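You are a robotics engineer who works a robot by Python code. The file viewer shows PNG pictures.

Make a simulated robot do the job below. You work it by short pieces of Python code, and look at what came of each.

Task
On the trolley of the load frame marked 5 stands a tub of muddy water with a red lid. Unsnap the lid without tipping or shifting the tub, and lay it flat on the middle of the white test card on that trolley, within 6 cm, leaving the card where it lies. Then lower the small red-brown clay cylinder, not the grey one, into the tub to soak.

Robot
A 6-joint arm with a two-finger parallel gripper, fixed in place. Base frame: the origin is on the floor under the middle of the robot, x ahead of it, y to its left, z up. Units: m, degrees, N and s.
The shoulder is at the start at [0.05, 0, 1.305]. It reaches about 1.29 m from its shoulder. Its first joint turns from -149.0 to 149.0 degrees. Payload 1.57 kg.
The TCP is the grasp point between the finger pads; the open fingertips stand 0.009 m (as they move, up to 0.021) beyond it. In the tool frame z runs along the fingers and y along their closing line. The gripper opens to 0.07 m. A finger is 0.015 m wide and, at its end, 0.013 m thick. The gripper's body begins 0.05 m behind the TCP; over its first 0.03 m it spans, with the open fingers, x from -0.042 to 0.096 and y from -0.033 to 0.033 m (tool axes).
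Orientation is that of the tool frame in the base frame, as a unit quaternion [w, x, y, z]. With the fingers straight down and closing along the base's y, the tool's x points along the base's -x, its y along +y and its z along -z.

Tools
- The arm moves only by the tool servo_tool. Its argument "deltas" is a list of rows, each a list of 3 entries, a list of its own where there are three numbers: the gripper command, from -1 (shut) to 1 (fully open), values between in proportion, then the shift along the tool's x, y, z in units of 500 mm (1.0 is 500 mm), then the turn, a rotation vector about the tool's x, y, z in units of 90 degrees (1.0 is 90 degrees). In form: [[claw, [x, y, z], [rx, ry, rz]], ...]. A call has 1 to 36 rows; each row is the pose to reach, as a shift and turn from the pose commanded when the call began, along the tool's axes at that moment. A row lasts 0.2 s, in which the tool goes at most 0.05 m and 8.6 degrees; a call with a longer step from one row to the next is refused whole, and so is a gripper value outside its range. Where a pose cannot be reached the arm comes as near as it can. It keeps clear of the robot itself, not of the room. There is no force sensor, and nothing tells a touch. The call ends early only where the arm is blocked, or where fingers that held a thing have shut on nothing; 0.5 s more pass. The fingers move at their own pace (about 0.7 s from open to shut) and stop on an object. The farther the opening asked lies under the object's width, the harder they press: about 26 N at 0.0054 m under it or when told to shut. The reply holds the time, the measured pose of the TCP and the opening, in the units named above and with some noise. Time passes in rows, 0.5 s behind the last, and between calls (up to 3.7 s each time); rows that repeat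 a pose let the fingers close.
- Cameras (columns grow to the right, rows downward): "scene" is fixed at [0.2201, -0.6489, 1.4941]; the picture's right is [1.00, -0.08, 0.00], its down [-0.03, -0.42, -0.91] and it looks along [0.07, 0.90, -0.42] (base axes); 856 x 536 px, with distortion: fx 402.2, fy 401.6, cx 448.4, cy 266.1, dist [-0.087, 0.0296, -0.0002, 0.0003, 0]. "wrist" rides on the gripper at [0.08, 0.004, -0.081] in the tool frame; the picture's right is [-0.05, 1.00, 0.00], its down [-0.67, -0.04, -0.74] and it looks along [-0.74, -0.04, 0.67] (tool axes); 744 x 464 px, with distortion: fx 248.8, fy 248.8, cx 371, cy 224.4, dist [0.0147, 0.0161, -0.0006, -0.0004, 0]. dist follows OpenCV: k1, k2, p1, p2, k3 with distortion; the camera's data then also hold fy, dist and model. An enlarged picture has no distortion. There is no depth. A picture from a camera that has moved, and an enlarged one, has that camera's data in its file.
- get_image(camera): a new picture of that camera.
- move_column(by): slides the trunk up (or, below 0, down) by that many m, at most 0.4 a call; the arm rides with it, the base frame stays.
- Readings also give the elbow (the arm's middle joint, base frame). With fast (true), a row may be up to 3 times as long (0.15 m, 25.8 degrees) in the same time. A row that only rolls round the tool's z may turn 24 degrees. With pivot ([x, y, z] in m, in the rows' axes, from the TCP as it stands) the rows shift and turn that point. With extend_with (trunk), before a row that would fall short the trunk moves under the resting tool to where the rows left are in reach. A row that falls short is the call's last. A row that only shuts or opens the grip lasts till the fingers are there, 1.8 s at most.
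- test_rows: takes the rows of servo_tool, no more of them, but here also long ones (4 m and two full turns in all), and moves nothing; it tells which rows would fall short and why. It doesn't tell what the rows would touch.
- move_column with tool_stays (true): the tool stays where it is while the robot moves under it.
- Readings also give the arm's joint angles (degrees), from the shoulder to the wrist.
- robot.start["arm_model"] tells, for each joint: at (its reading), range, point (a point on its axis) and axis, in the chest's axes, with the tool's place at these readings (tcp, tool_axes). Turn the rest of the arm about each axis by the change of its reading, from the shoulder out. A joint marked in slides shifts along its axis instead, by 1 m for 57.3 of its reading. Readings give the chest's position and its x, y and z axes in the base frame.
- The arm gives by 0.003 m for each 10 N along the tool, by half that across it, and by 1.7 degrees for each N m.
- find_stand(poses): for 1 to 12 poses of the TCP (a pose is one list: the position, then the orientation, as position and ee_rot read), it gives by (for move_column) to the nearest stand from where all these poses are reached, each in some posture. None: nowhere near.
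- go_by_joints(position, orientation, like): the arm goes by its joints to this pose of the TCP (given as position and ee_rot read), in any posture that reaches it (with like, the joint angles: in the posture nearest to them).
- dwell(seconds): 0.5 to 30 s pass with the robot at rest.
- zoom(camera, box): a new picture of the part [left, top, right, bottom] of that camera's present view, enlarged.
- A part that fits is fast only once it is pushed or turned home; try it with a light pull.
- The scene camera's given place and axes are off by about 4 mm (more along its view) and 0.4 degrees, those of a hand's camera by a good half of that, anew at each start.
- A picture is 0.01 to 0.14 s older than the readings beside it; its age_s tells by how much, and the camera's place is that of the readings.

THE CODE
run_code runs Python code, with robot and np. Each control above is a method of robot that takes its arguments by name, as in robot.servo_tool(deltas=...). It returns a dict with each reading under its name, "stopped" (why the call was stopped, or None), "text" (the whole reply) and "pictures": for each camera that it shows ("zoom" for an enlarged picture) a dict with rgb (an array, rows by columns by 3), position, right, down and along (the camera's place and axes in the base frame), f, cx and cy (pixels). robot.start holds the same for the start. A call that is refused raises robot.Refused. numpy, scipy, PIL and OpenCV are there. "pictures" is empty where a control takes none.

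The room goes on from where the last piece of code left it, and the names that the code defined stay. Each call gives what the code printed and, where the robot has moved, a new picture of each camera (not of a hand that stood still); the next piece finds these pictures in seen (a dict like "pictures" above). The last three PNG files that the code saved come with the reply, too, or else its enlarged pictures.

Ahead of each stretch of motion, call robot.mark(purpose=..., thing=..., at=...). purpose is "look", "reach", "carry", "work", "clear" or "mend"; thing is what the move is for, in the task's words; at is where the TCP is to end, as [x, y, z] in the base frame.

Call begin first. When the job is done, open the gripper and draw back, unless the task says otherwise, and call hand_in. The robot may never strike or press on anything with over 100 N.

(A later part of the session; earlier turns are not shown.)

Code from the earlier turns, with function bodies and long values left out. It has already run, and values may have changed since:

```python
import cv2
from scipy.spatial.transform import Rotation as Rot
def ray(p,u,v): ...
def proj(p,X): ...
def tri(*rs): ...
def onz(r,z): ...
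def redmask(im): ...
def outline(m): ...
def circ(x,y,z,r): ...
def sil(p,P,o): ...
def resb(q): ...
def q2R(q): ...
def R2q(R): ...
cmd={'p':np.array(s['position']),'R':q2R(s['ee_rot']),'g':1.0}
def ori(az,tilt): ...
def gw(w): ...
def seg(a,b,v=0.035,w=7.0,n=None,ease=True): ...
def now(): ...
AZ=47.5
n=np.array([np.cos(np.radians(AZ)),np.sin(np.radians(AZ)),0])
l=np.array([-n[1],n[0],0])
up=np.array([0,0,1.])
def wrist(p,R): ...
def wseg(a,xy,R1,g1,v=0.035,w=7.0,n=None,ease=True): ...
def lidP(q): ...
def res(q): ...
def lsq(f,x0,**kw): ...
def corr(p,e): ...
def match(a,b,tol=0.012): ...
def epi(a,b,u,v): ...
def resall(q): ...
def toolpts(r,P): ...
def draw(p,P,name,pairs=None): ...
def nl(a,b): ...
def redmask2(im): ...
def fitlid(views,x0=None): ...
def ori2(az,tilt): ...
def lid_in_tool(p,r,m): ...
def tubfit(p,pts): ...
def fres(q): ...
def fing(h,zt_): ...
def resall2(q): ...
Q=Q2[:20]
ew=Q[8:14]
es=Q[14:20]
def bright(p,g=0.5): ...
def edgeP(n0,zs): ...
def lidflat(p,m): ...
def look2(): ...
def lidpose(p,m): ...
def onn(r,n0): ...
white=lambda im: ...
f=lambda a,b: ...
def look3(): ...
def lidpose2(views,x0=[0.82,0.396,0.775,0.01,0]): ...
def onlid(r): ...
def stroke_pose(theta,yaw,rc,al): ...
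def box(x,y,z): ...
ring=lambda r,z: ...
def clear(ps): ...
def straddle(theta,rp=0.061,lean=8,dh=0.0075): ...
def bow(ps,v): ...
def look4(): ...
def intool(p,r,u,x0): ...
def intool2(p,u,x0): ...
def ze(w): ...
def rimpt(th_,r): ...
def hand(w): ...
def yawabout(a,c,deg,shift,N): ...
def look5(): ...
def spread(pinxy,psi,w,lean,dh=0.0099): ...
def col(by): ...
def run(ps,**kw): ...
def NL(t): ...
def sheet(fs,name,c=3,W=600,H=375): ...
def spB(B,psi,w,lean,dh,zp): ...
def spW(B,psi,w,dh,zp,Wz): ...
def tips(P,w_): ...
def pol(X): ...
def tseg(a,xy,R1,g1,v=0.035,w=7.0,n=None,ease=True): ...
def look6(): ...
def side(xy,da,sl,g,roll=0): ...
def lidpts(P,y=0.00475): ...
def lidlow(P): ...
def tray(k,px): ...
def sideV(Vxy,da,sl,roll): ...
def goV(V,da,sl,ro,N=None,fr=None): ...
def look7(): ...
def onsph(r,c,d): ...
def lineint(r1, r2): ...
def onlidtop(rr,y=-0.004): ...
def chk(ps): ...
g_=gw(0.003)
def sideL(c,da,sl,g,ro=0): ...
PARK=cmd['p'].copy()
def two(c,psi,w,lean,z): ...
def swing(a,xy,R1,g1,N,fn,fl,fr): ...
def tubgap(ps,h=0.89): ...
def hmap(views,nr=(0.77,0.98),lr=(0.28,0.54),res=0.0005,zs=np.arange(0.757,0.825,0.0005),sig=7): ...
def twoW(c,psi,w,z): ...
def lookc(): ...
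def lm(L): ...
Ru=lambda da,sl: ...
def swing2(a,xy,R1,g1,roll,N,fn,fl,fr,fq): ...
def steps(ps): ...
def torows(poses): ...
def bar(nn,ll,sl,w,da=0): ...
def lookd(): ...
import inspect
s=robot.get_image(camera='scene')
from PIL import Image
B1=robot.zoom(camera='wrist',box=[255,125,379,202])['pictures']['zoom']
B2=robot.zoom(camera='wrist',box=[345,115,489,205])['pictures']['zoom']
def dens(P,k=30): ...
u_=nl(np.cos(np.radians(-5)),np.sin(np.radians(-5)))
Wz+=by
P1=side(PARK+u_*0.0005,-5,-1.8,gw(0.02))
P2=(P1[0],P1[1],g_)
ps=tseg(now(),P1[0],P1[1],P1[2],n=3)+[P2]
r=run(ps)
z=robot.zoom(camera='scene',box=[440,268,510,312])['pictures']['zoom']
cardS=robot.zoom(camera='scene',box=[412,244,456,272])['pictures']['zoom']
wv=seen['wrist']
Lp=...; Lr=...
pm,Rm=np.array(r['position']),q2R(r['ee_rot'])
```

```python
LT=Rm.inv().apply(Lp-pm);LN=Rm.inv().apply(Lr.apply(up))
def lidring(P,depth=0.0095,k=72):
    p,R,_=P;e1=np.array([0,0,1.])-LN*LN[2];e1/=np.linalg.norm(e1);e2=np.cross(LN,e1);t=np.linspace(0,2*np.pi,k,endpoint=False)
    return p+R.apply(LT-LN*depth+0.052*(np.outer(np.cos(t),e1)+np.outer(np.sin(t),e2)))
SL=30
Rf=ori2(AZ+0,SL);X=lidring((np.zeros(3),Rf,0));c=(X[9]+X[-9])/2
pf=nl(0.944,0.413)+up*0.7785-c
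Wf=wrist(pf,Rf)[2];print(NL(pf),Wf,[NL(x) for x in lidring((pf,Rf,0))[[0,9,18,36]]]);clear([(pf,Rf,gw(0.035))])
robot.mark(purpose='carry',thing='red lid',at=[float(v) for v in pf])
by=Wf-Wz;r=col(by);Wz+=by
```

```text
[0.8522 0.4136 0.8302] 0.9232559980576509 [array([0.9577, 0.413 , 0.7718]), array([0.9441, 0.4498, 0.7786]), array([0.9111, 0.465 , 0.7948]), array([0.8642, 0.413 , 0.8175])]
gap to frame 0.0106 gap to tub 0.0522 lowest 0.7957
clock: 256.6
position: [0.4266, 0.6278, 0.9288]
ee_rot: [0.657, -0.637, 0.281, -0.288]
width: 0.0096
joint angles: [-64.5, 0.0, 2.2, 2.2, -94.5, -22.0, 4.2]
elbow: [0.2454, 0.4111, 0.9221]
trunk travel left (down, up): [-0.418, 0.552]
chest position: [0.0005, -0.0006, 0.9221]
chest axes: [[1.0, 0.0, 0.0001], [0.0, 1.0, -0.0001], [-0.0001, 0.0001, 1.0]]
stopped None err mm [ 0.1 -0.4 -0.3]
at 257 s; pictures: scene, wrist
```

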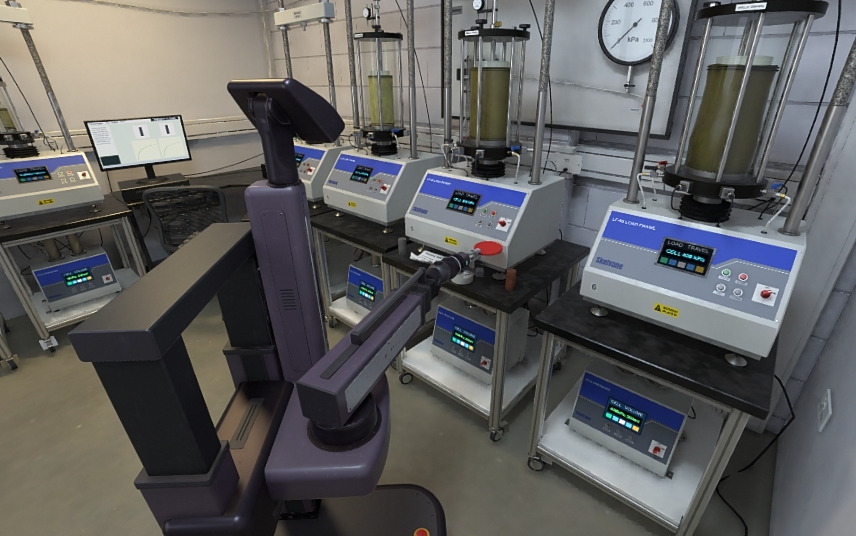

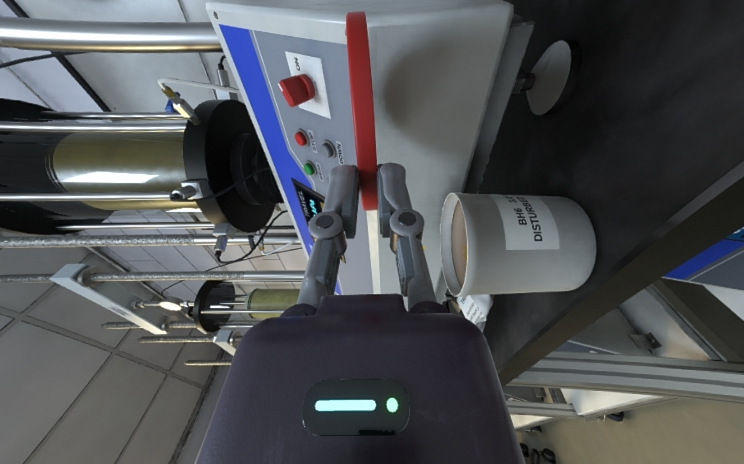

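```python
from scipy.interpolate import PchipInterpolator
p0=NL(cmd['p'])
K=np.array([[0,p0[0],p0[1],-5,-1.8],[1,p0[0],p0[1]+0.014,-4.8,-1.5],[4,0.752,0.21,-3.5,1.5],[8,0.757,0.345,-1.2,10],[11,0.767,0.405,-0.1,19],[13,0.783,0.4136,0,24],[15,0.812,0.4136,0,27],[17,0.842,0.4136,0,28.6],[18,0.850,0.4136,0,29]])
f=PchipInterpolator(K[:,0],K[:,1:])
mk=lambda t:(lambda v:side(nl(v[0],v[1]),v[2],v[3],g_))(f(t))
ps=[mk(t) for t in range(1,19)]
for t,P in zip(range(1,19),ps):
    T_=lidring(P,0);B_=lidring(P)
    d1=np.hypot(np.maximum(0.897-T_@n,0),np.maximum(0.8355-T_[:,2],0)).min();d2=np.hypot(np.maximum(0.909-T_@n,0),np.maximum(0.818-T_[:,2],0)).min()
    rr=np.hypot(B_@n-0.8325,B_@l-0.2246);d3=np.hypot(np.maximum(rr-0.049,0),np.maximum(B_[:,2]-0.8595,0)).min()
    m=(B_@n<0.84)
    print(t,NL(P[0]),'frame',min(d1,d2).round(3),'tub',d3.round(3),'z over strip',B_[m,2].min().round(3) if m.any() else None,'low',B_[:,2].min().round(3))
print(steps(ps));clear(ps);chk(ps)
```

```text
1 [0.7513 0.1239 0.9281] frame 0.026 tub 0.069 z over strip 0.924 low 0.924
2 [0.7514 0.1473 0.926 ] frame 0.026 tub 0.064 z over strip 0.921 low 0.921
3 [0.7516 0.1779 0.9225] frame 0.026 tub 0.059 z over strip 0.917 low 0.917
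4 [0.752  0.21   0.9184] frame 0.025 tub 0.054 z over strip 0.913 low 0.913
5 [0.7526 0.2438 0.9132] frame 0.024 tub 0.048 z over strip 0.907 low 0.907
6 [0.7538 0.2805 0.9065] frame 0.023 tub 0.038 z over strip 0.898 low 0.898
7 [0.7552 0.3157 0.8989] frame 0.021 tub 0.027 z over strip 0.887 low 0.885
8 [0.757  0.345  0.8909] frame 0.02 tub 0.025 z over strip 0.876 low 0.872
9 [0.7593 0.3701 0.8819] frame 0.018 tub 0.044 z over strip 0.863 low 0.857
10 [0.7627 0.3919 0.8719] frame 0.016 tub 0.065 z over strip 0.85 low 0.841
11 [0.767  0.405  0.8627] frame 0.013 tub 0.079 z over strip 0.838 low 0.825
12 [0.7736 0.411  0.8544] frame 0.016 tub 0.085 z over strip 0.828 low 0.812
13 [0.783  0.4136 0.8476] frame 0.014 tub 0.088 z over strip 0.821 low 0.801
14 [0.7964 0.4136 0.8425] frame 0.015 tub 0.089 z over strip 0.819 low 0.792
15 [0.812  0.4136 0.8388] frame 0.015 tub 0.092 z over strip 0.821 low 0.786
16 [0.8282 0.4136 0.8361] frame 0.013 tub 0.096 z over strip None low 0.782
17 [0.842  0.4136 0.8342] frame 0.01 tub 0.1 z over strip None low 0.778
18 [0.85   0.4136 0.833 ] frame 0.008 tub 0.103 z over strip None low 0.776
(np.float64(0.0373), np.float64(3.2))
gap to frame 0.02 gap to tub 0.0533 lowest 0.8122
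18 every row is in reach
at 257 s; pictures: scene, wrist
```

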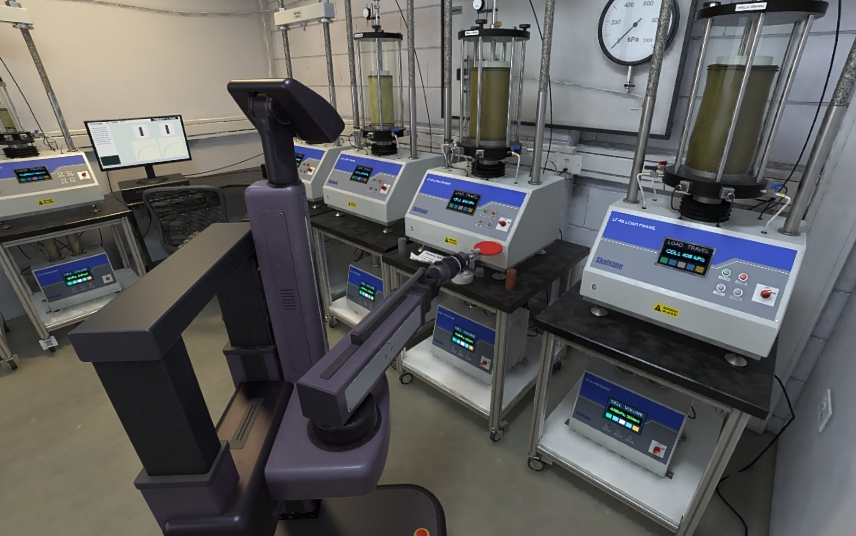

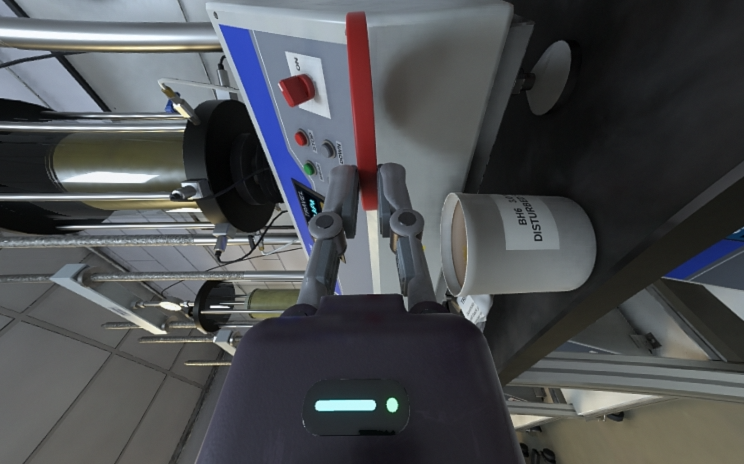

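```python
K=np.array([[0,p0[0],p0[1],-5,-1.8],[1,p0[0],p0[1]+0.014,-4.8,-1.5],[4,0.7515,0.21,-3.5,1.2],[8,0.753,0.345,-1.2,9],[11,0.762,0.405,-0.1,19],[13,0.781,0.4136,0,24],[15,0.812,0.4136,0,27],[17,0.838,0.4136,0,28.3],[18,0.843,0.4136,0,28.5]])
f=PchipInterpolator(K[:,0],K[:,1:])
ps=[mk(t) for t in range(1,19)];chk(ps)
robot.mark(purpose='carry',thing='red lid',at=[float(v) for v in pf])
r=run(ps)
z=robot.zoom(camera='scene',box=[408,238,464,273])['pictures']['zoom'];zw=robot.zoom(camera='wrist',box=[230,0,610,237])['pictures']['zoom']
```

```text
18 every row is in reach
clock: 260.7
position: [0.2626, 0.9016, 0.8326]
ee_rot: [-0.478, 0.801, -0.311, 0.183]
width: 0.0096
joint angles: [-82.4, 0.0, 8.8, 8.8, -46.4, -43.7, -34.3]
elbow: [0.1409, 0.6832, 0.9214]
joints allow a turn about the tool's z of: [200.0, -130.0]
trunk travel left (down, up): [-0.418, 0.552]
chest position: [0.0004, -0.0006, 0.9221]
chest axes: [[1.0, 0.0, 0.0002], [0.0, 1.0, -0.0001], [-0.0002, 0.0001, 1.0]]
stopped None err mm [-2.   0.7 -1.9] deg [ 0.06 -0.29  0.11]
at 261 s; pictures: scene, wrist, 690_zoom.png, 691_zoom.png
```

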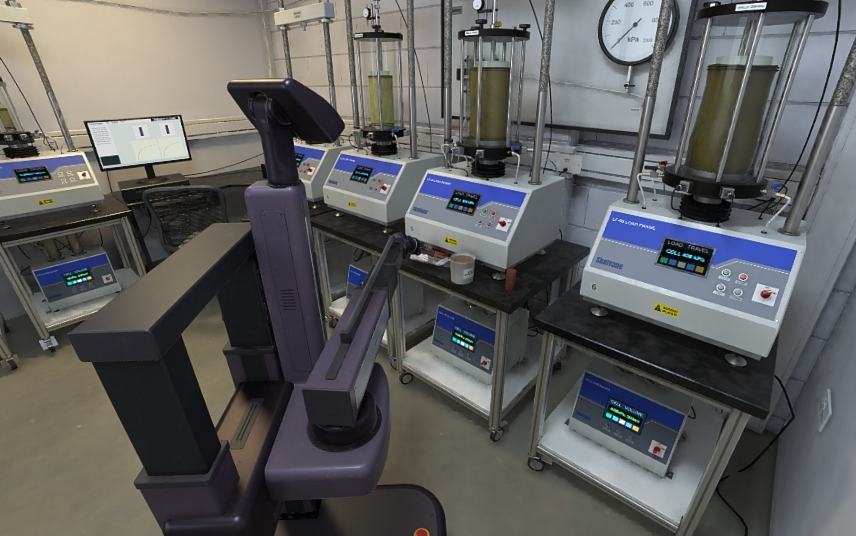

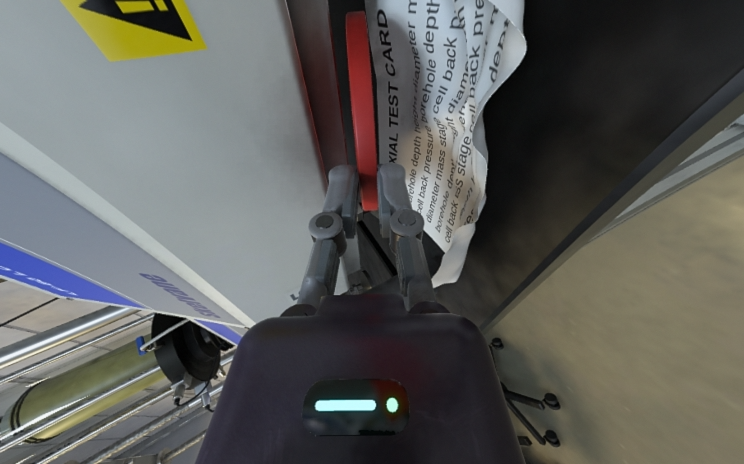

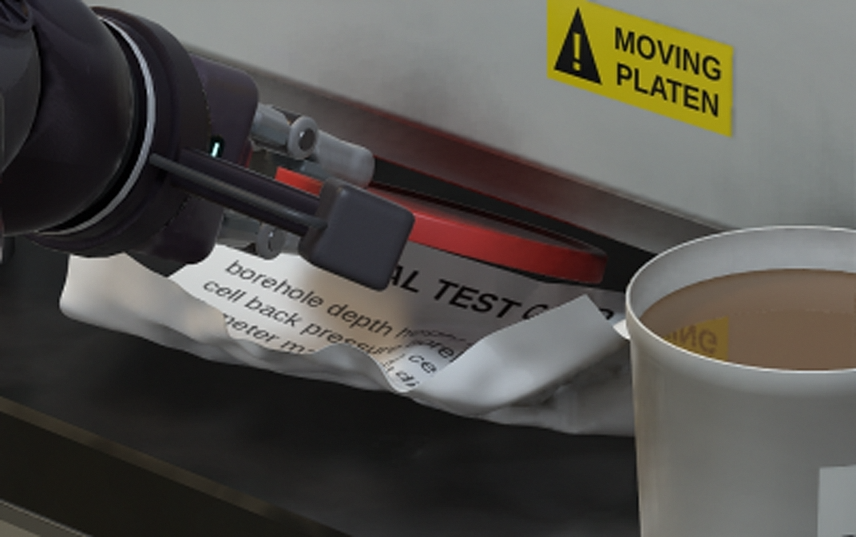

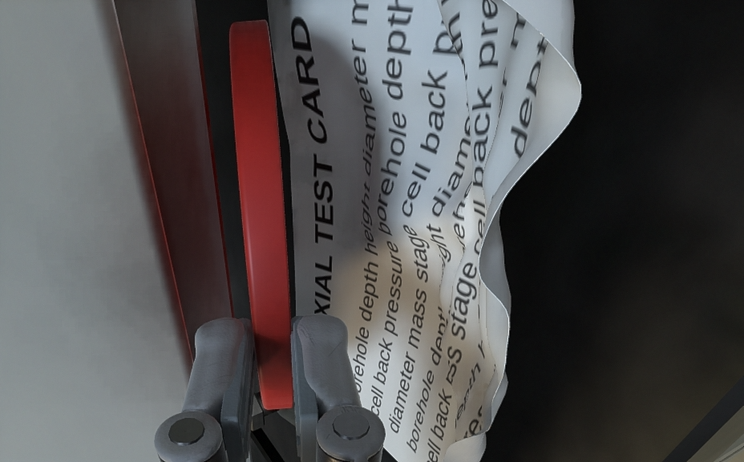

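```python
V=corr(zw,ew);A=corr(cardS,es)
se=np.array([(105,182),(150,218),(195,243),(225,262),(248,272),(256,297),(290,310),(315,316),(340,317),(365,307),(385,312),(402,326),(418,347),(428,358),(445,352),(480,328),(520,301),(543,289),(580,274),(614,260)],float)
sp=dens(se,15);sr=[ray(A,*p) for p in sp]
for p in [(520,15),(560,55),(581,95),(560,135),(530,165),(500,200),(485,235),(479,265),(495,295),(509,320),(505,355),(494,395),(485,430),(455,443)]:
    r_=ray(V,*p);o=[tri(q,r_) for q in sr];e=np.array([x[1][0] for x in o])
    loc=[i for i in range(1,len(e)-1) if e[i]<e[i-1] and e[i]<=e[i+1] and e[i]<0.003]
    print(p,[(tuple(sp[i].round().astype(int).tolist()),NL(o[i][0]).tolist()) for i in loc])
for nm,V0,p0_,p1_ in [('D',B2,(250,193),(301,35)),('C',B2,(127,226),(318,130)),('T3',B1,(622,206),(315,163)),('ore-o',B1,(590,302),(387,229)),('ore-e',B1,(636,303),(390,197)),('ce-c',B1,(625,328),(409,211)),('ce-e',B1,(652,333),(413,193)),('dia-m',B2,(172,283),(367,133))]:
    X,e=tri(ray(corr(V0,ew),*p0_),ray(V,*p1_));print(nm,NL(X),np.round(e[0],4))
im=zw['rgb'].copy()
for cn,colr in [(0.905,(0,255,0)),(0.915,(255,255,0))]:
    c_=nl(cn,0.414);P_=proj(V,circ(c_[0],c_[1],0.771,0.052))
    for u,v in P_: cv2.circle(im,(int(u),int(v)),1,colr,-1)
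Image.fromarray(im).save('o.png')
```

```text
(520, 15) [((467, 337), [0.8319, 0.3549, 0.7974])]
(560, 55) [((445, 352), [0.8271, 0.3592, 0.7931])]
(581, 95) [((421, 351), [0.8204, 0.3625, 0.795])]
(560, 135) [((406, 331), [0.8169, 0.3653, 0.8017])]
(530, 165) [((402, 326), [0.8211, 0.3704, 0.8004])]
(500, 200) [((394, 320), [0.8262, 0.3777, 0.7985])]
(485, 235) [((379, 311), [0.8262, 0.3833, 0.7998])]
(479, 265) [((364, 307), [0.8263, 0.3893, 0.7991])]
(495, 295) [((343, 316), [0.8238, 0.3953, 0.7956])]
(509, 320) [((326, 316), [0.8184, 0.3974, 0.7967])]
(505, 355) [((304, 313), [0.8173, 0.4051, 0.7959])]
(494, 395) [((276, 305), [0.8163, 0.415, 0.7962])]
(485, 430) [((254, 291), [0.8128, 0.4204, 0.8002])]
(455, 443) [((248, 272), [0.8164, 0.426, 0.8036])]
D [0.9254 0.3696 0.7779] 0.0008
C [0.9267 0.3954 0.7714] 0.0006
T3 [0.931  0.4071 0.7699] 0.0006
ore-o [0.8811 0.4096 0.7746] 0.0014
ore-e [0.885  0.4026 0.7719] 0.0011
ce-c [0.8768 0.4039 0.7715] 0.001
ce-e [0.8782 0.3999 0.7697] 0.0009
dia-m [0.8945 0.3871 0.7736] 0.0023
at 261 s; pictures: o.png
```

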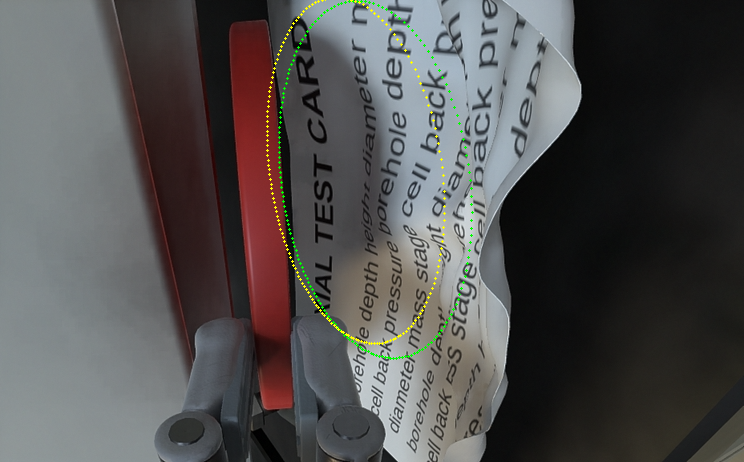

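```python
P1=side(nl(0.8565,0.412),0,30.3,g_)
T_=lidring(P1,0);print('plate gap',np.hypot(np.maximum(0.909-T_@n,0),np.maximum(0.818-T_[:,2],0)).min(),'low',lidring(P1)[:,2].min())
ps=tseg(now(),P1[0],P1[1],g_,n=3)+[(P1[0],P1[1],gw(0.032))];clear(ps);chk(ps)
robot.mark(purpose='carry',thing='red lid',at=[float(v) for v in P1[0]])
r=run(ps)
z=robot.zoom(camera='scene',box=[408,238,464,273])['pictures']['zoom'];zw=robot.zoom(camera='wrist',box=[230,0,610,237])['pictures']['zoom']
```

```text
plate gap 0.009667301324580137 low 0.7704224588604247
gap to frame 0.0066 gap to tub 0.0489 lowest 0.796
4 every row is in reach
clock: 262.0
position: [0.2736, 0.9098, 0.8288]
ee_rot: [-0.466, 0.808, -0.313, 0.179]
width: 0.0322
joint angles: [-81.7, 0.0, 9.1, 9.1, -43.7, -44.2, -36.6]
elbow: [0.1528, 0.6926, 0.9246]
joints allow a turn about the tool's z of: [210.0, -130.0]
trunk travel left (down, up): [-0.418, 0.552]
chest position: [0.0004, -0.0006, 0.9221]
chest axes: [[1.0, 0.0, 0.0002], [0.0, 1.0, -0.0001], [-0.0002, 0.0001, 1.0]]
stopped None err mm [-1.3 -0.  -0.6] deg [ 0.19 -0.27  0.01]
at 262 s; pictures: scene, wrist, 695_zoom.png, 696_zoom.png
```

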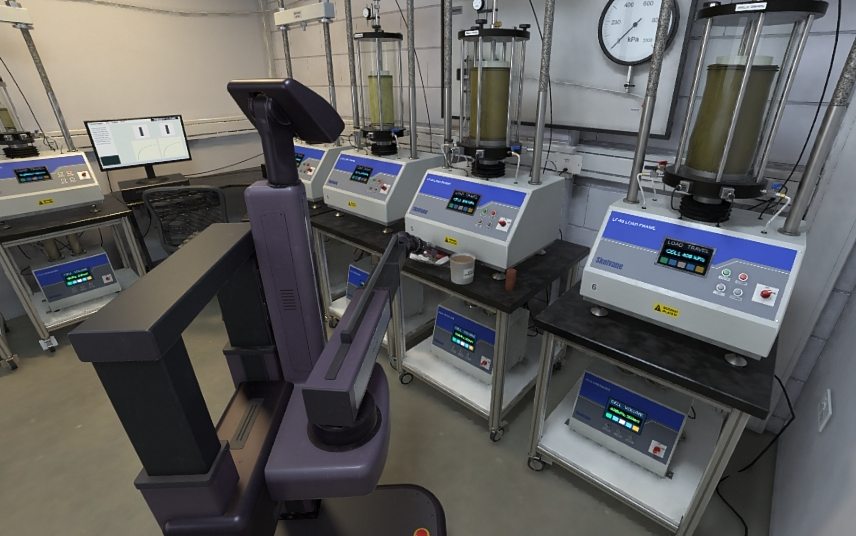

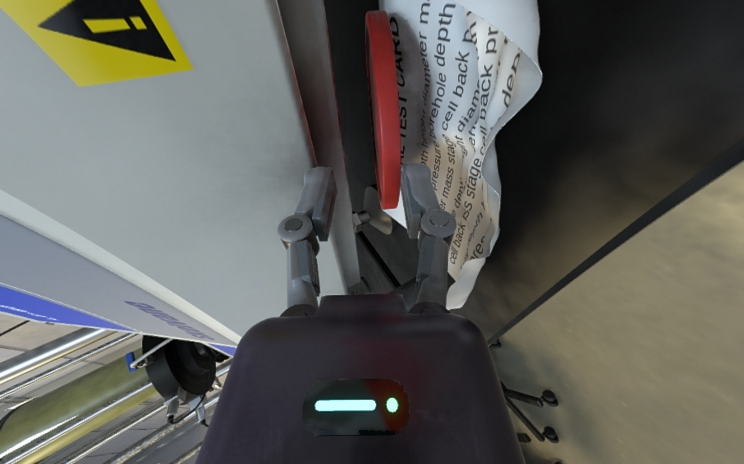

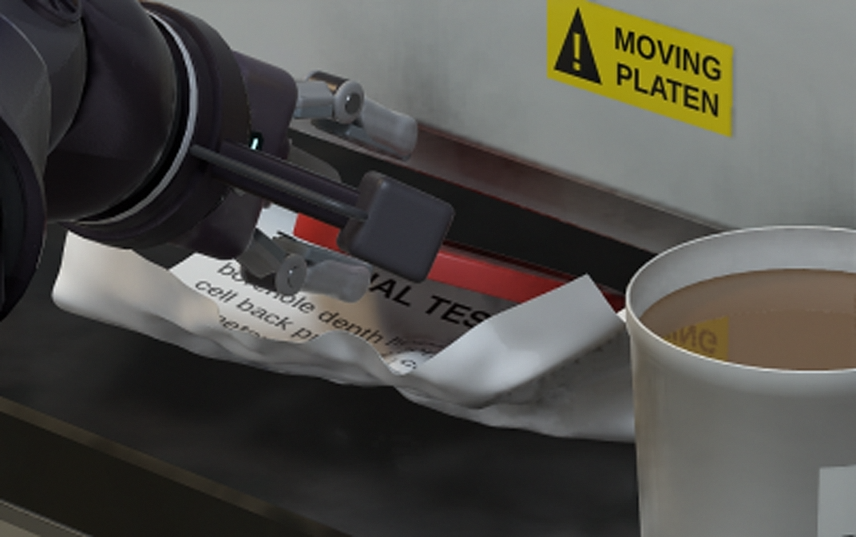

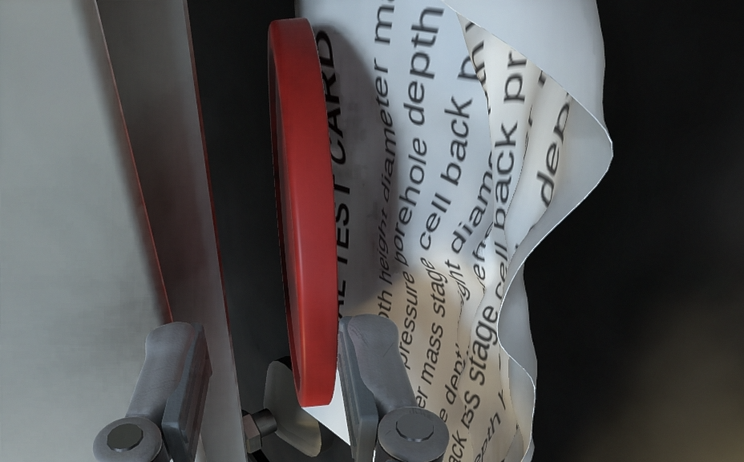

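```python
g=gw(0.032)
ps=[side(nl(0.826,0.412),0,27.3,g),side(nl(0.795,0.412),0,24.5,g),side(nl(0.778,0.412),0,23,g)]
chk(ps)
robot.mark(purpose='clear',thing='red lid',at=[float(v) for v in ps[-1][0]])
r=run(ps)
z=robot.zoom(camera='scene',box=[408,238,464,273])['pictures']['zoom'];zw=robot.zoom(camera='wrist',box=[230,0,610,237])['pictures']['zoom']
```

```text
3 every row is in reach
clock: 263.1
position: [0.221, 0.8523, 0.8504]
ee_rot: [-0.516, 0.777, -0.302, 0.198]
width: 0.0322
joint angles: [-85.6, 0.0, 7.1, 7.1, -55.5, -43.4, -26.2]
elbow: [0.0967, 0.6255, 0.9206]
joints allow a turn about the tool's z of: [200.0, -140.0]
trunk travel left (down, up): [-0.418, 0.552]
chest position: [0.0005, -0.0006, 0.9219]
chest axes: [[1.0, 0.0, 0.0001], [0.0, 1.0, -0.0001], [-0.0001, 0.0001, 1.0]]
stopped None err mm [-0.9  0.4 -0.1] deg [ 0.09 -0.25  0.14]
at 263 s; pictures: scene, wrist, 700_zoom.png, 701_zoom.png
```

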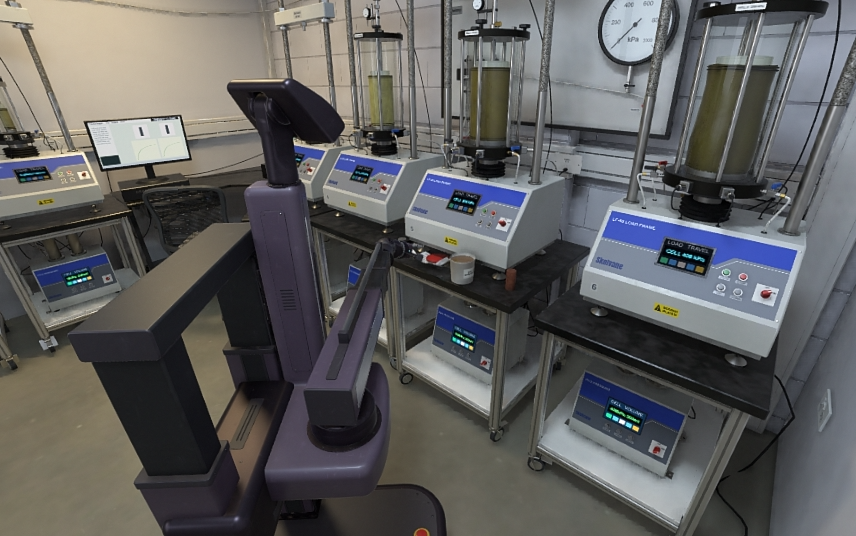

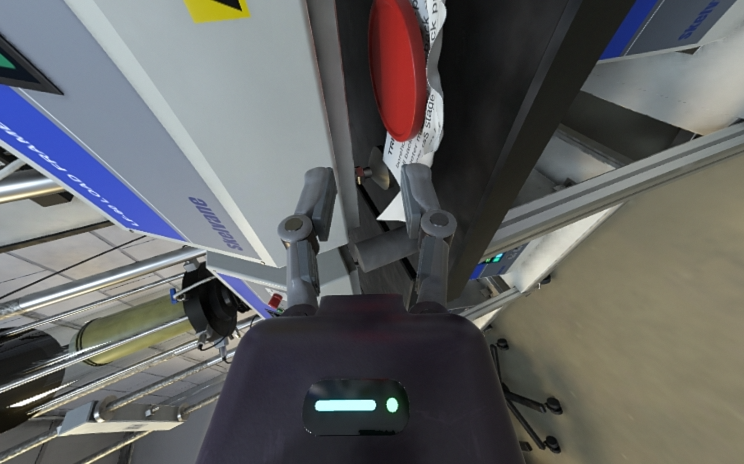

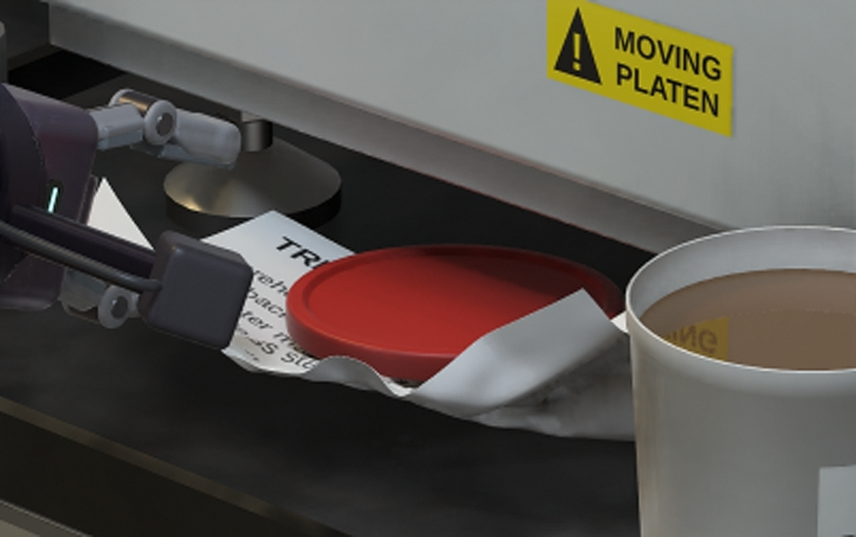

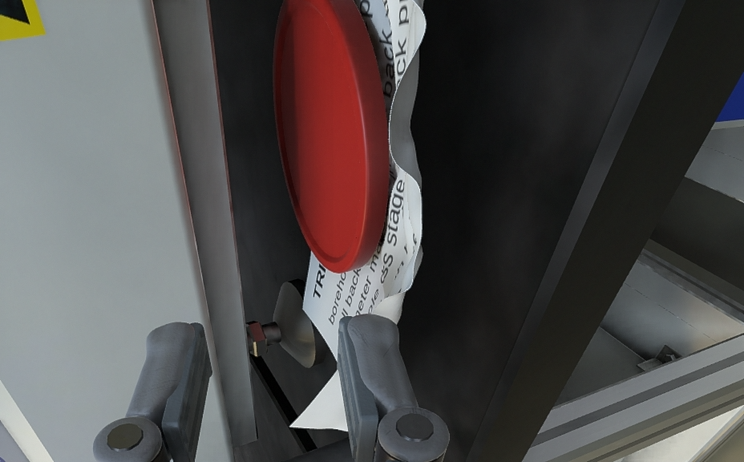

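```python
def redmask(im):
    im=im.astype(float);return (im[...,0]>1.7*im[...,1])&(im[...,0]>30)&(im[...,0]>1.7*im[...,2])
def redmask2(im):
    im=im.astype(float);return (im[...,0]>1.6*im[...,1])&(im[...,0]>40)&(im[...,0]>1.5*im[...,2])
ms=lambda o:((o[:,1]<275)|((o[:,0]<318)))|((o[:,0]>600)&(o[:,1]<300))
mw=lambda o:(o[:,1]>4)
Lp,Lr=lidpose2([(corr(z,es),ms),(corr(zw,ew),mw)],x0=[0.91,0.41,0.78,0.01,0])
print('to original middle',np.hypot(Lp@n-0.8665,Lp@l-0.3965))
outs=[]
for p in (corr(z,es),corr(zw,ew)):
    im=p['rgb'].copy()
    for u,v in proj(p,Lr.apply(lidP([0,0,0,Q[3],Q[4]]))+Lp)[::2]: cv2.circle(im,(int(round(u)),int(round(v))),0,(0,255,0),-1)
    outs.append(im)
Image.fromarray(outs[0]).save('o1.png');Image.fromarray(outs[1]).save('o2.png')
A=corr(z,es);B=corr(zw,ew)
lm([('farL',(274,210),(303,308),(0,148)),('frontL',(104,177),(289,427),(0,0)),('Ttop',(290,241),(315,293),(15,128)),('hump',(340,355),(389,135),(110,0))])
```

```text
[0.9141 0.4154 0.7747] [ 3.5 -0.7] 1.349451618564667
to original middle 0.05118983405517936
farL [0.9397 0.5123 0.7701] 0.0011 orig [0.941 0.502]
frontL [0.8265 0.4811 0.8276] 0.0004 orig [0.793 0.502]
Ttop [0.9283 0.4961 0.7675] 0.0009 orig [0.921 0.487]
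hump [0.8184 0.3813 0.7999] 0.0005 orig [0.793 0.392]
at 263 s; pictures: o1.png, o2.png
```

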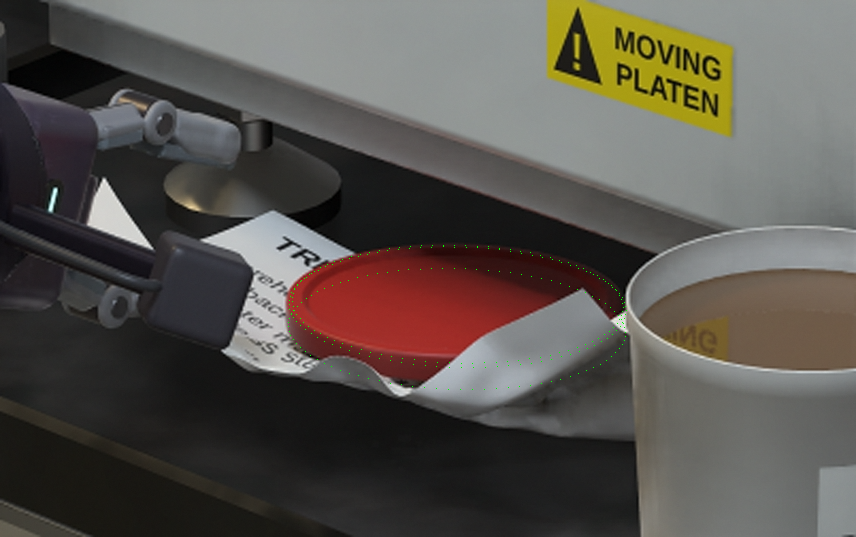

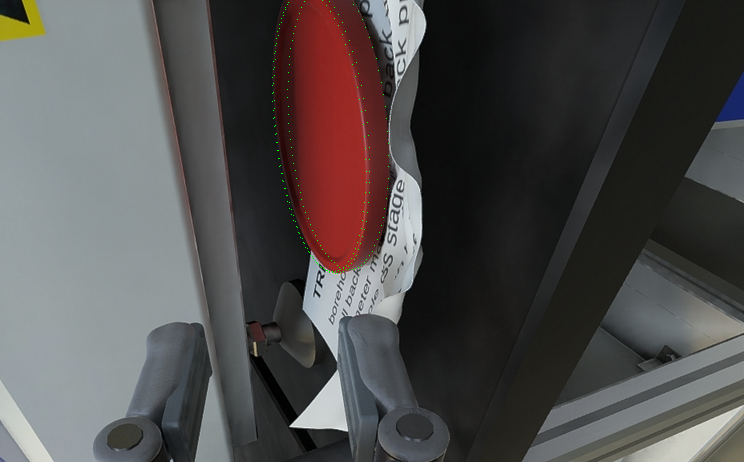

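```python
lidS,lidW=z,zw
zc=robot.zoom(camera='scene',box=[484,262,540,297])['pictures']['zoom']
zt=robot.zoom(camera='scene',box=[434,250,492,287])['pictures']['zoom']
zf=robot.zoom(camera='scene',box=[380,130,660,310])['pictures']['zoom']
print(robot.start['arm_model'])
```

```text
{'at': [-80.6, 0.01, 4.53, 4.53, -0.04, -89.97, 80.62], 'range': [[-147.0, 147.0], [0.0, 0.0], [0.0, 18.0], [0.0, 18.0], [-164.0, 164.0], [-115.0, 115.0], [-172.0, 172.0]], 'point': [[0.0502, -0.0001, -0.1099], [0.0503, -0.0001, 0.0001], [0.122, 0.4331, 0.0002], [0.1382, 0.5309, 0.0002], [0.1382, 0.5309, 0.0002], [0.1545, 0.6296, 0.0002], [0.1545, 0.6296, -0.0648]], 'axis': [[-0.0002, 0.0001, -1.0], [0.0, 0.0, 0.0], [0.1633, 0.9866, 0.0], [0.1633, 0.9866, 0.0], [0.1633, 0.9866, 0.0], [0.9866, -0.1633, 0.0005], [0.0006, 0.0006, -1.0]], 'slides': [False, False, True, True, False, False, False], 'tcp': [0.1546, 0.6297, -0.1859], 'tool_axes': [[-1.0, 0.0003, -0.0006], [0.0003, 1.0, 0.0006], [0.0006, 0.0006, -1.0]]}
at 263 s; pictures: 703_zoom.png, 704_zoom.png, 705_zoom.png
```

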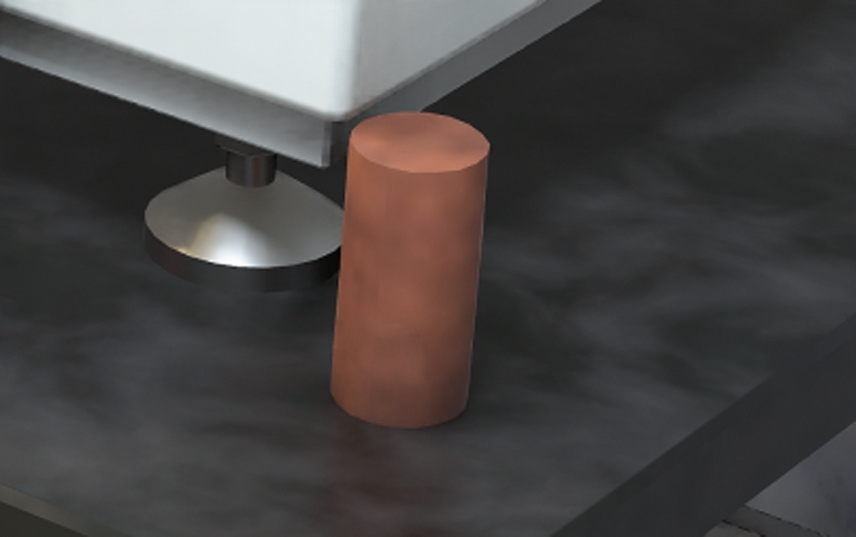

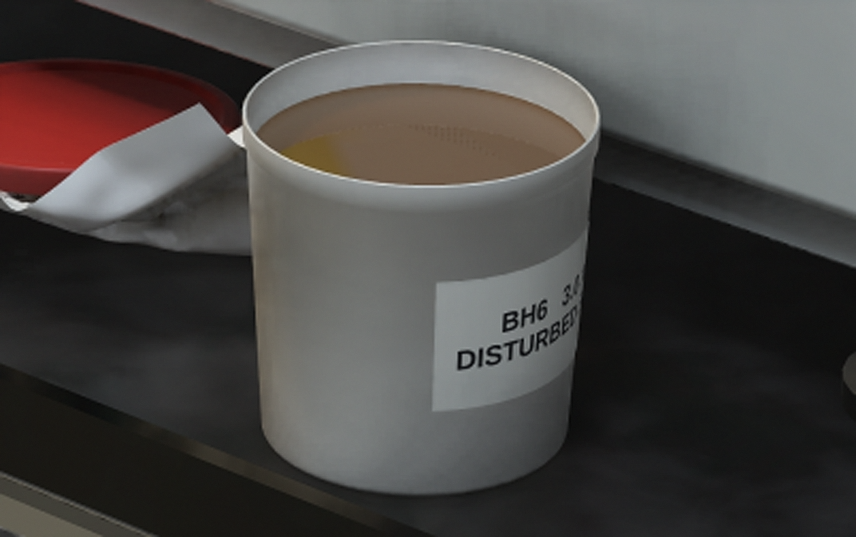

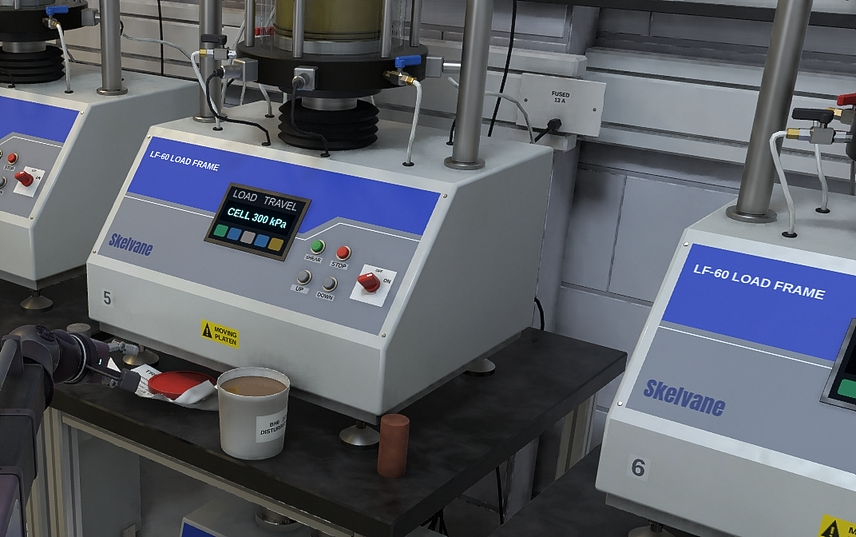

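```python
C=corr(zc,es);im=C['rgb'].astype(float);m=(im[...,0]>1.3*im[...,1])&(im[...,0]>70)
o=outline(m)[::3]
cyl=lambda q:np.r_[circ(*nl(q[0],q[1])[:2],0.7603,q[2]),circ(*nl(q[0],q[1])[:2],0.7603+q[3],q[2])]
rr=lsq(lambda q:sil(C,cyl(q),o)-0.5,[0.887,0.037,0.019,0.076],x_scale=0.001,loss='cauchy',f_scale=1.5);print('cyl',rr.x.round(4),np.median(abs(rr.fun)));CY=rr.x
Tt=corr(zt,es)
rim=np.array([(243,111),(260,80),(330,50),(420,40),(500,48),(570,75),(601,115),(570,155),(500,180),(420,186),(330,175),(270,148)],float)
base=np.array([(262,430),(290,465),(350,488),(420,495),(490,486),(545,460),(568,430)],float)
wat=np.array([(259,135),(290,110),(350,90),(420,83),(490,91),(550,113),(584,139)],float)
def res(q):
    c=nl(q[0],q[1]);return np.r_[sil(Tt,circ(c[0],c[1],q[2],q[3]),rim),sil(Tt,circ(c[0],c[1],0.7608,q[4]),base),sil(Tt,circ(c[0],c[1],q[5],q[3]-0.002),wat)]
rr=lsq(res,[0.8325,0.2246,0.8595,0.049,0.043,0.846],x_scale=0.001);print('tub',rr.x.round(4),np.abs(rr.fun).max());TB=rr.x
# frame corner and the rotary knob
F=corr(zf,es)
print('corner',NL(onn(ray(C,335,122),0.897)),NL(onn(ray(F,385,345),0.897)))
W_=corr(wv,ew)
print('knob',[ (NL(x[0]),x[1]) for x in [tri(ray(F,366,283),ray(W_,122,96))]])
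print(NL(tri(ray(F,343,252),ray(W_,168,143))[0]),NL(tri(ray(F,317,246),ray(W_,188,174))[0]))
```

```text
cyl [0.8897 0.0378 0.0183 0.0762] 0.4589103089545494
tub [0.8345 0.2259 0.8571 0.049  0.0432 0.8442] 3.0603943696757203
corner [0.897  0.0672 0.8304] [0.897  0.0648 0.9313]
knob [(array([0.9159, 0.1085, 1.    ]), [np.float64(0.0009979229424007048), np.float64(0.0009979229424005949)])]
[0.9526 0.1686 1.0207] [0.9523 0.2107 1.0208]
at 263 s; pictures: none, as the robot has not moved
```

```python
print('frame corner',[(NL(x[0]),np.round(x[1],4)) for x in [tri(ray(C,335,122),ray(W_,261,24)),tri(ray(C,327,167),ray(W_,305,41))]])
DA,SLc=15,72
ud=nl(np.cos(np.radians(DA)),np.sin(np.radians(DA)))
Rc=ori2(AZ+DA,SLc)*Rot.from_rotvec([0,0,90],degrees=True);print([NL(Rc.apply(v)) for v in np.eye(3)])
cc=nl(0.888,0.0365);ztop=0.8365
pg=cc+up*(ztop-0.006)-Rc.apply([0,0,ze(0.038)-0.0065])
Wg=wrist(pg,Rc)[2];print(NL(pg),Wg)
H=pg+Rc.apply(hand(0.056));print('gap to frame corner',np.hypot(np.maximum(0.895-H@n,0),np.maximum(0.066-H@l,0))[H[:,2]<0.95].min())
robot.mark(purpose='reach',thing='small red-brown clay cylinder',at=[float(v) for v in pg])
by=Wg-Wz;r=col(by);Wz+=by
```

```text
frame corner [(array([0.8817, 0.0584, 0.8385]), array([0.0004, 0.0004])), (array([0.8993, 0.0699, 0.8152]), array([0., 0.]))]
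[array([-0.9187, -0.2462, -0.309 ]), array([-0.2588,  0.9659, -0.    ]), array([ 0.2985,  0.08  , -0.9511])]
[0.8842 0.0355 0.8425] 1.0195291148568864
gap to frame corner 0.006939988726699958
clock: 264.7
position: [0.2202, 0.8522, 0.9455]
ee_rot: [-0.515, 0.777, -0.302, 0.199]
width: 0.0322
joint angles: [-85.6, 0.0, 7.1, 7.1, -55.3, -43.5, -26.5]
elbow: [0.0954, 0.6249, 1.018]
trunk travel left (down, up): [-0.514, 0.456]
chest position: [-0.0002, -0.0006, 1.017]
chest axes: [[1.0, 0.0, 0.0002], [0.0, 1.0, 0.0], [-0.0002, 0.0, 1.0]]
stopped None err mm [-1.7  0.3 -1.3]
at 265 s; pictures: scene, wrist
```

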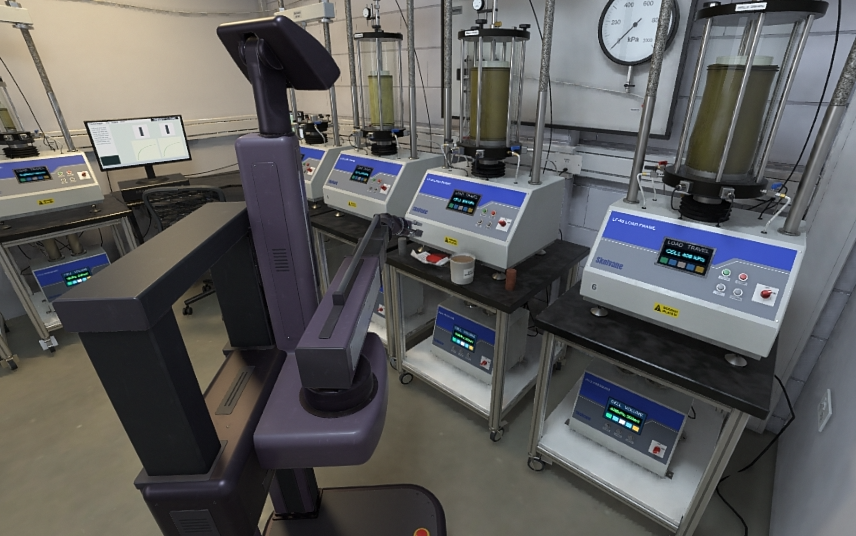

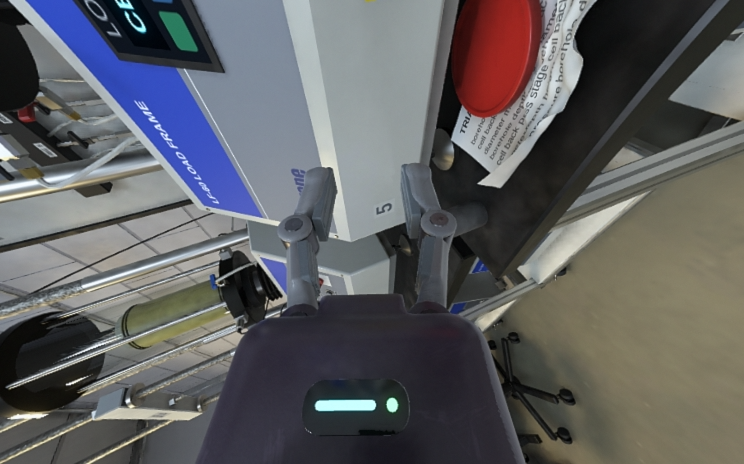

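```python
print('trolley 6 corner',NL(onz(ray(corr(s['pictures']['scene'],es),535,318),0.76)))
DA=28
ud=nl(np.cos(np.radians(DA)),np.sin(np.radians(DA)))
Rc=ori2(AZ+DA,SLc)*Rot.from_rotvec([0,0,90],degrees=True)
pg=cc+up*(ztop-0.006)-Rc.apply([0,0,ze(0.038)-0.0065]);pre=pg-ud*0.06
p0=NL(cmd['p']);q=NL(pre)
K=np.array([[0,p0[0],p0[1],0,23,0,0.032],[1,p0[0]-0.001,p0[1]-0.014,0.3,24,3,0.032],[6,0.762,0.255,6,38,34,0.04],[11,0.765,0.09,18,57,66,0.05],[15,0.80,0.012,26,69,86,0.056],[17,q[0],q[1],DA,SLc,90,0.056]])
f=PchipInterpolator(K[:,0],K[:,1:])
ps=[(lambda v:side(nl(v[0],v[1]),v[2],v[3],gw(v[5]),v[4]))(f(t)) for t in range(1,18)]
print(steps(ps),tubgap(ps,0.88));clear(ps);chk(ps)
```

```text
trolley 6 corner [ 0.759  -0.1362  0.76  ]
(np.float64(0.0368), np.float64(7.1)) 0.0255
gap to frame 0.0948 gap to tub 0.0255 lowest 0.8263
17 every row is in reach
at 265 s; pictures: scene, wrist
```

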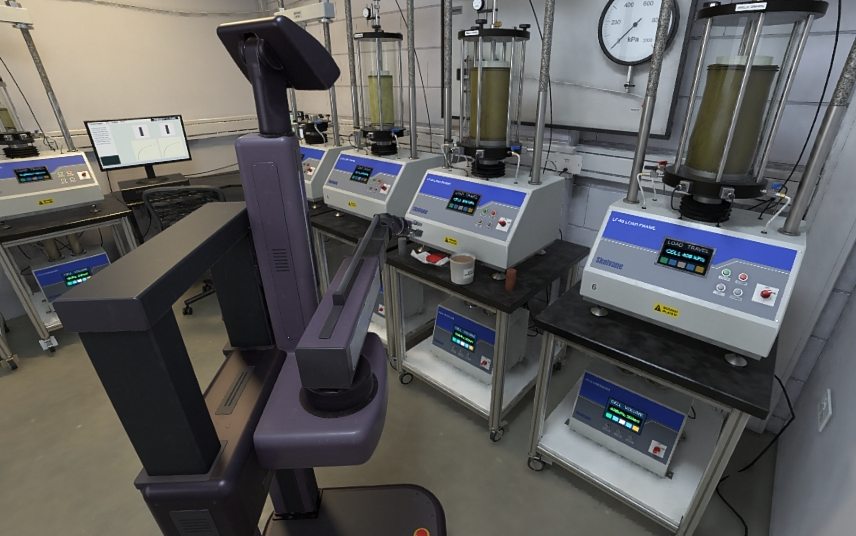

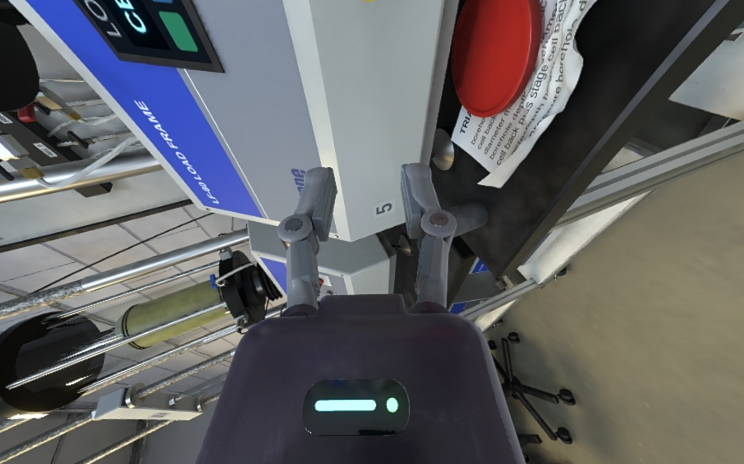

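```python
robot.mark(purpose='reach',thing='small red-brown clay cylinder',at=[float(v) for v in pg])
r=run(ps)
z=robot.zoom(camera='scene',box=[474,250,544,294])['pictures']['zoom'];zw=robot.zoom(camera='wrist',box=[220,70,520,257])['pictures']['zoom']
```

```text
clock: 268.5
position: [0.5571, 0.619, 0.8419]
ee_rot: [0.121, -0.605, 0.781, 0.097]
width: 0.0559
joint angles: [-48.8, 0.0, 7.7, 7.7, 8.6, -74.2, -27.9]
elbow: [0.4788, 0.4889, 1.0172]
joints allow a turn about the tool's z of: [200.0, -140.0]
trunk travel left (down, up): [-0.514, 0.456]
chest position: [0.0, -0.0004, 1.0175]
chest axes: [[1.0, 0.0, 0.0], [0.0, 1.0, -0.0002], [0.0, 0.0002, 1.0]]
stopped None err mm [ 0.1  1.5 -0.6] deg [-0.3   0.16  0.02]
at 269 s; pictures: scene, wrist, 711_zoom.png, 712_zoom.png
```

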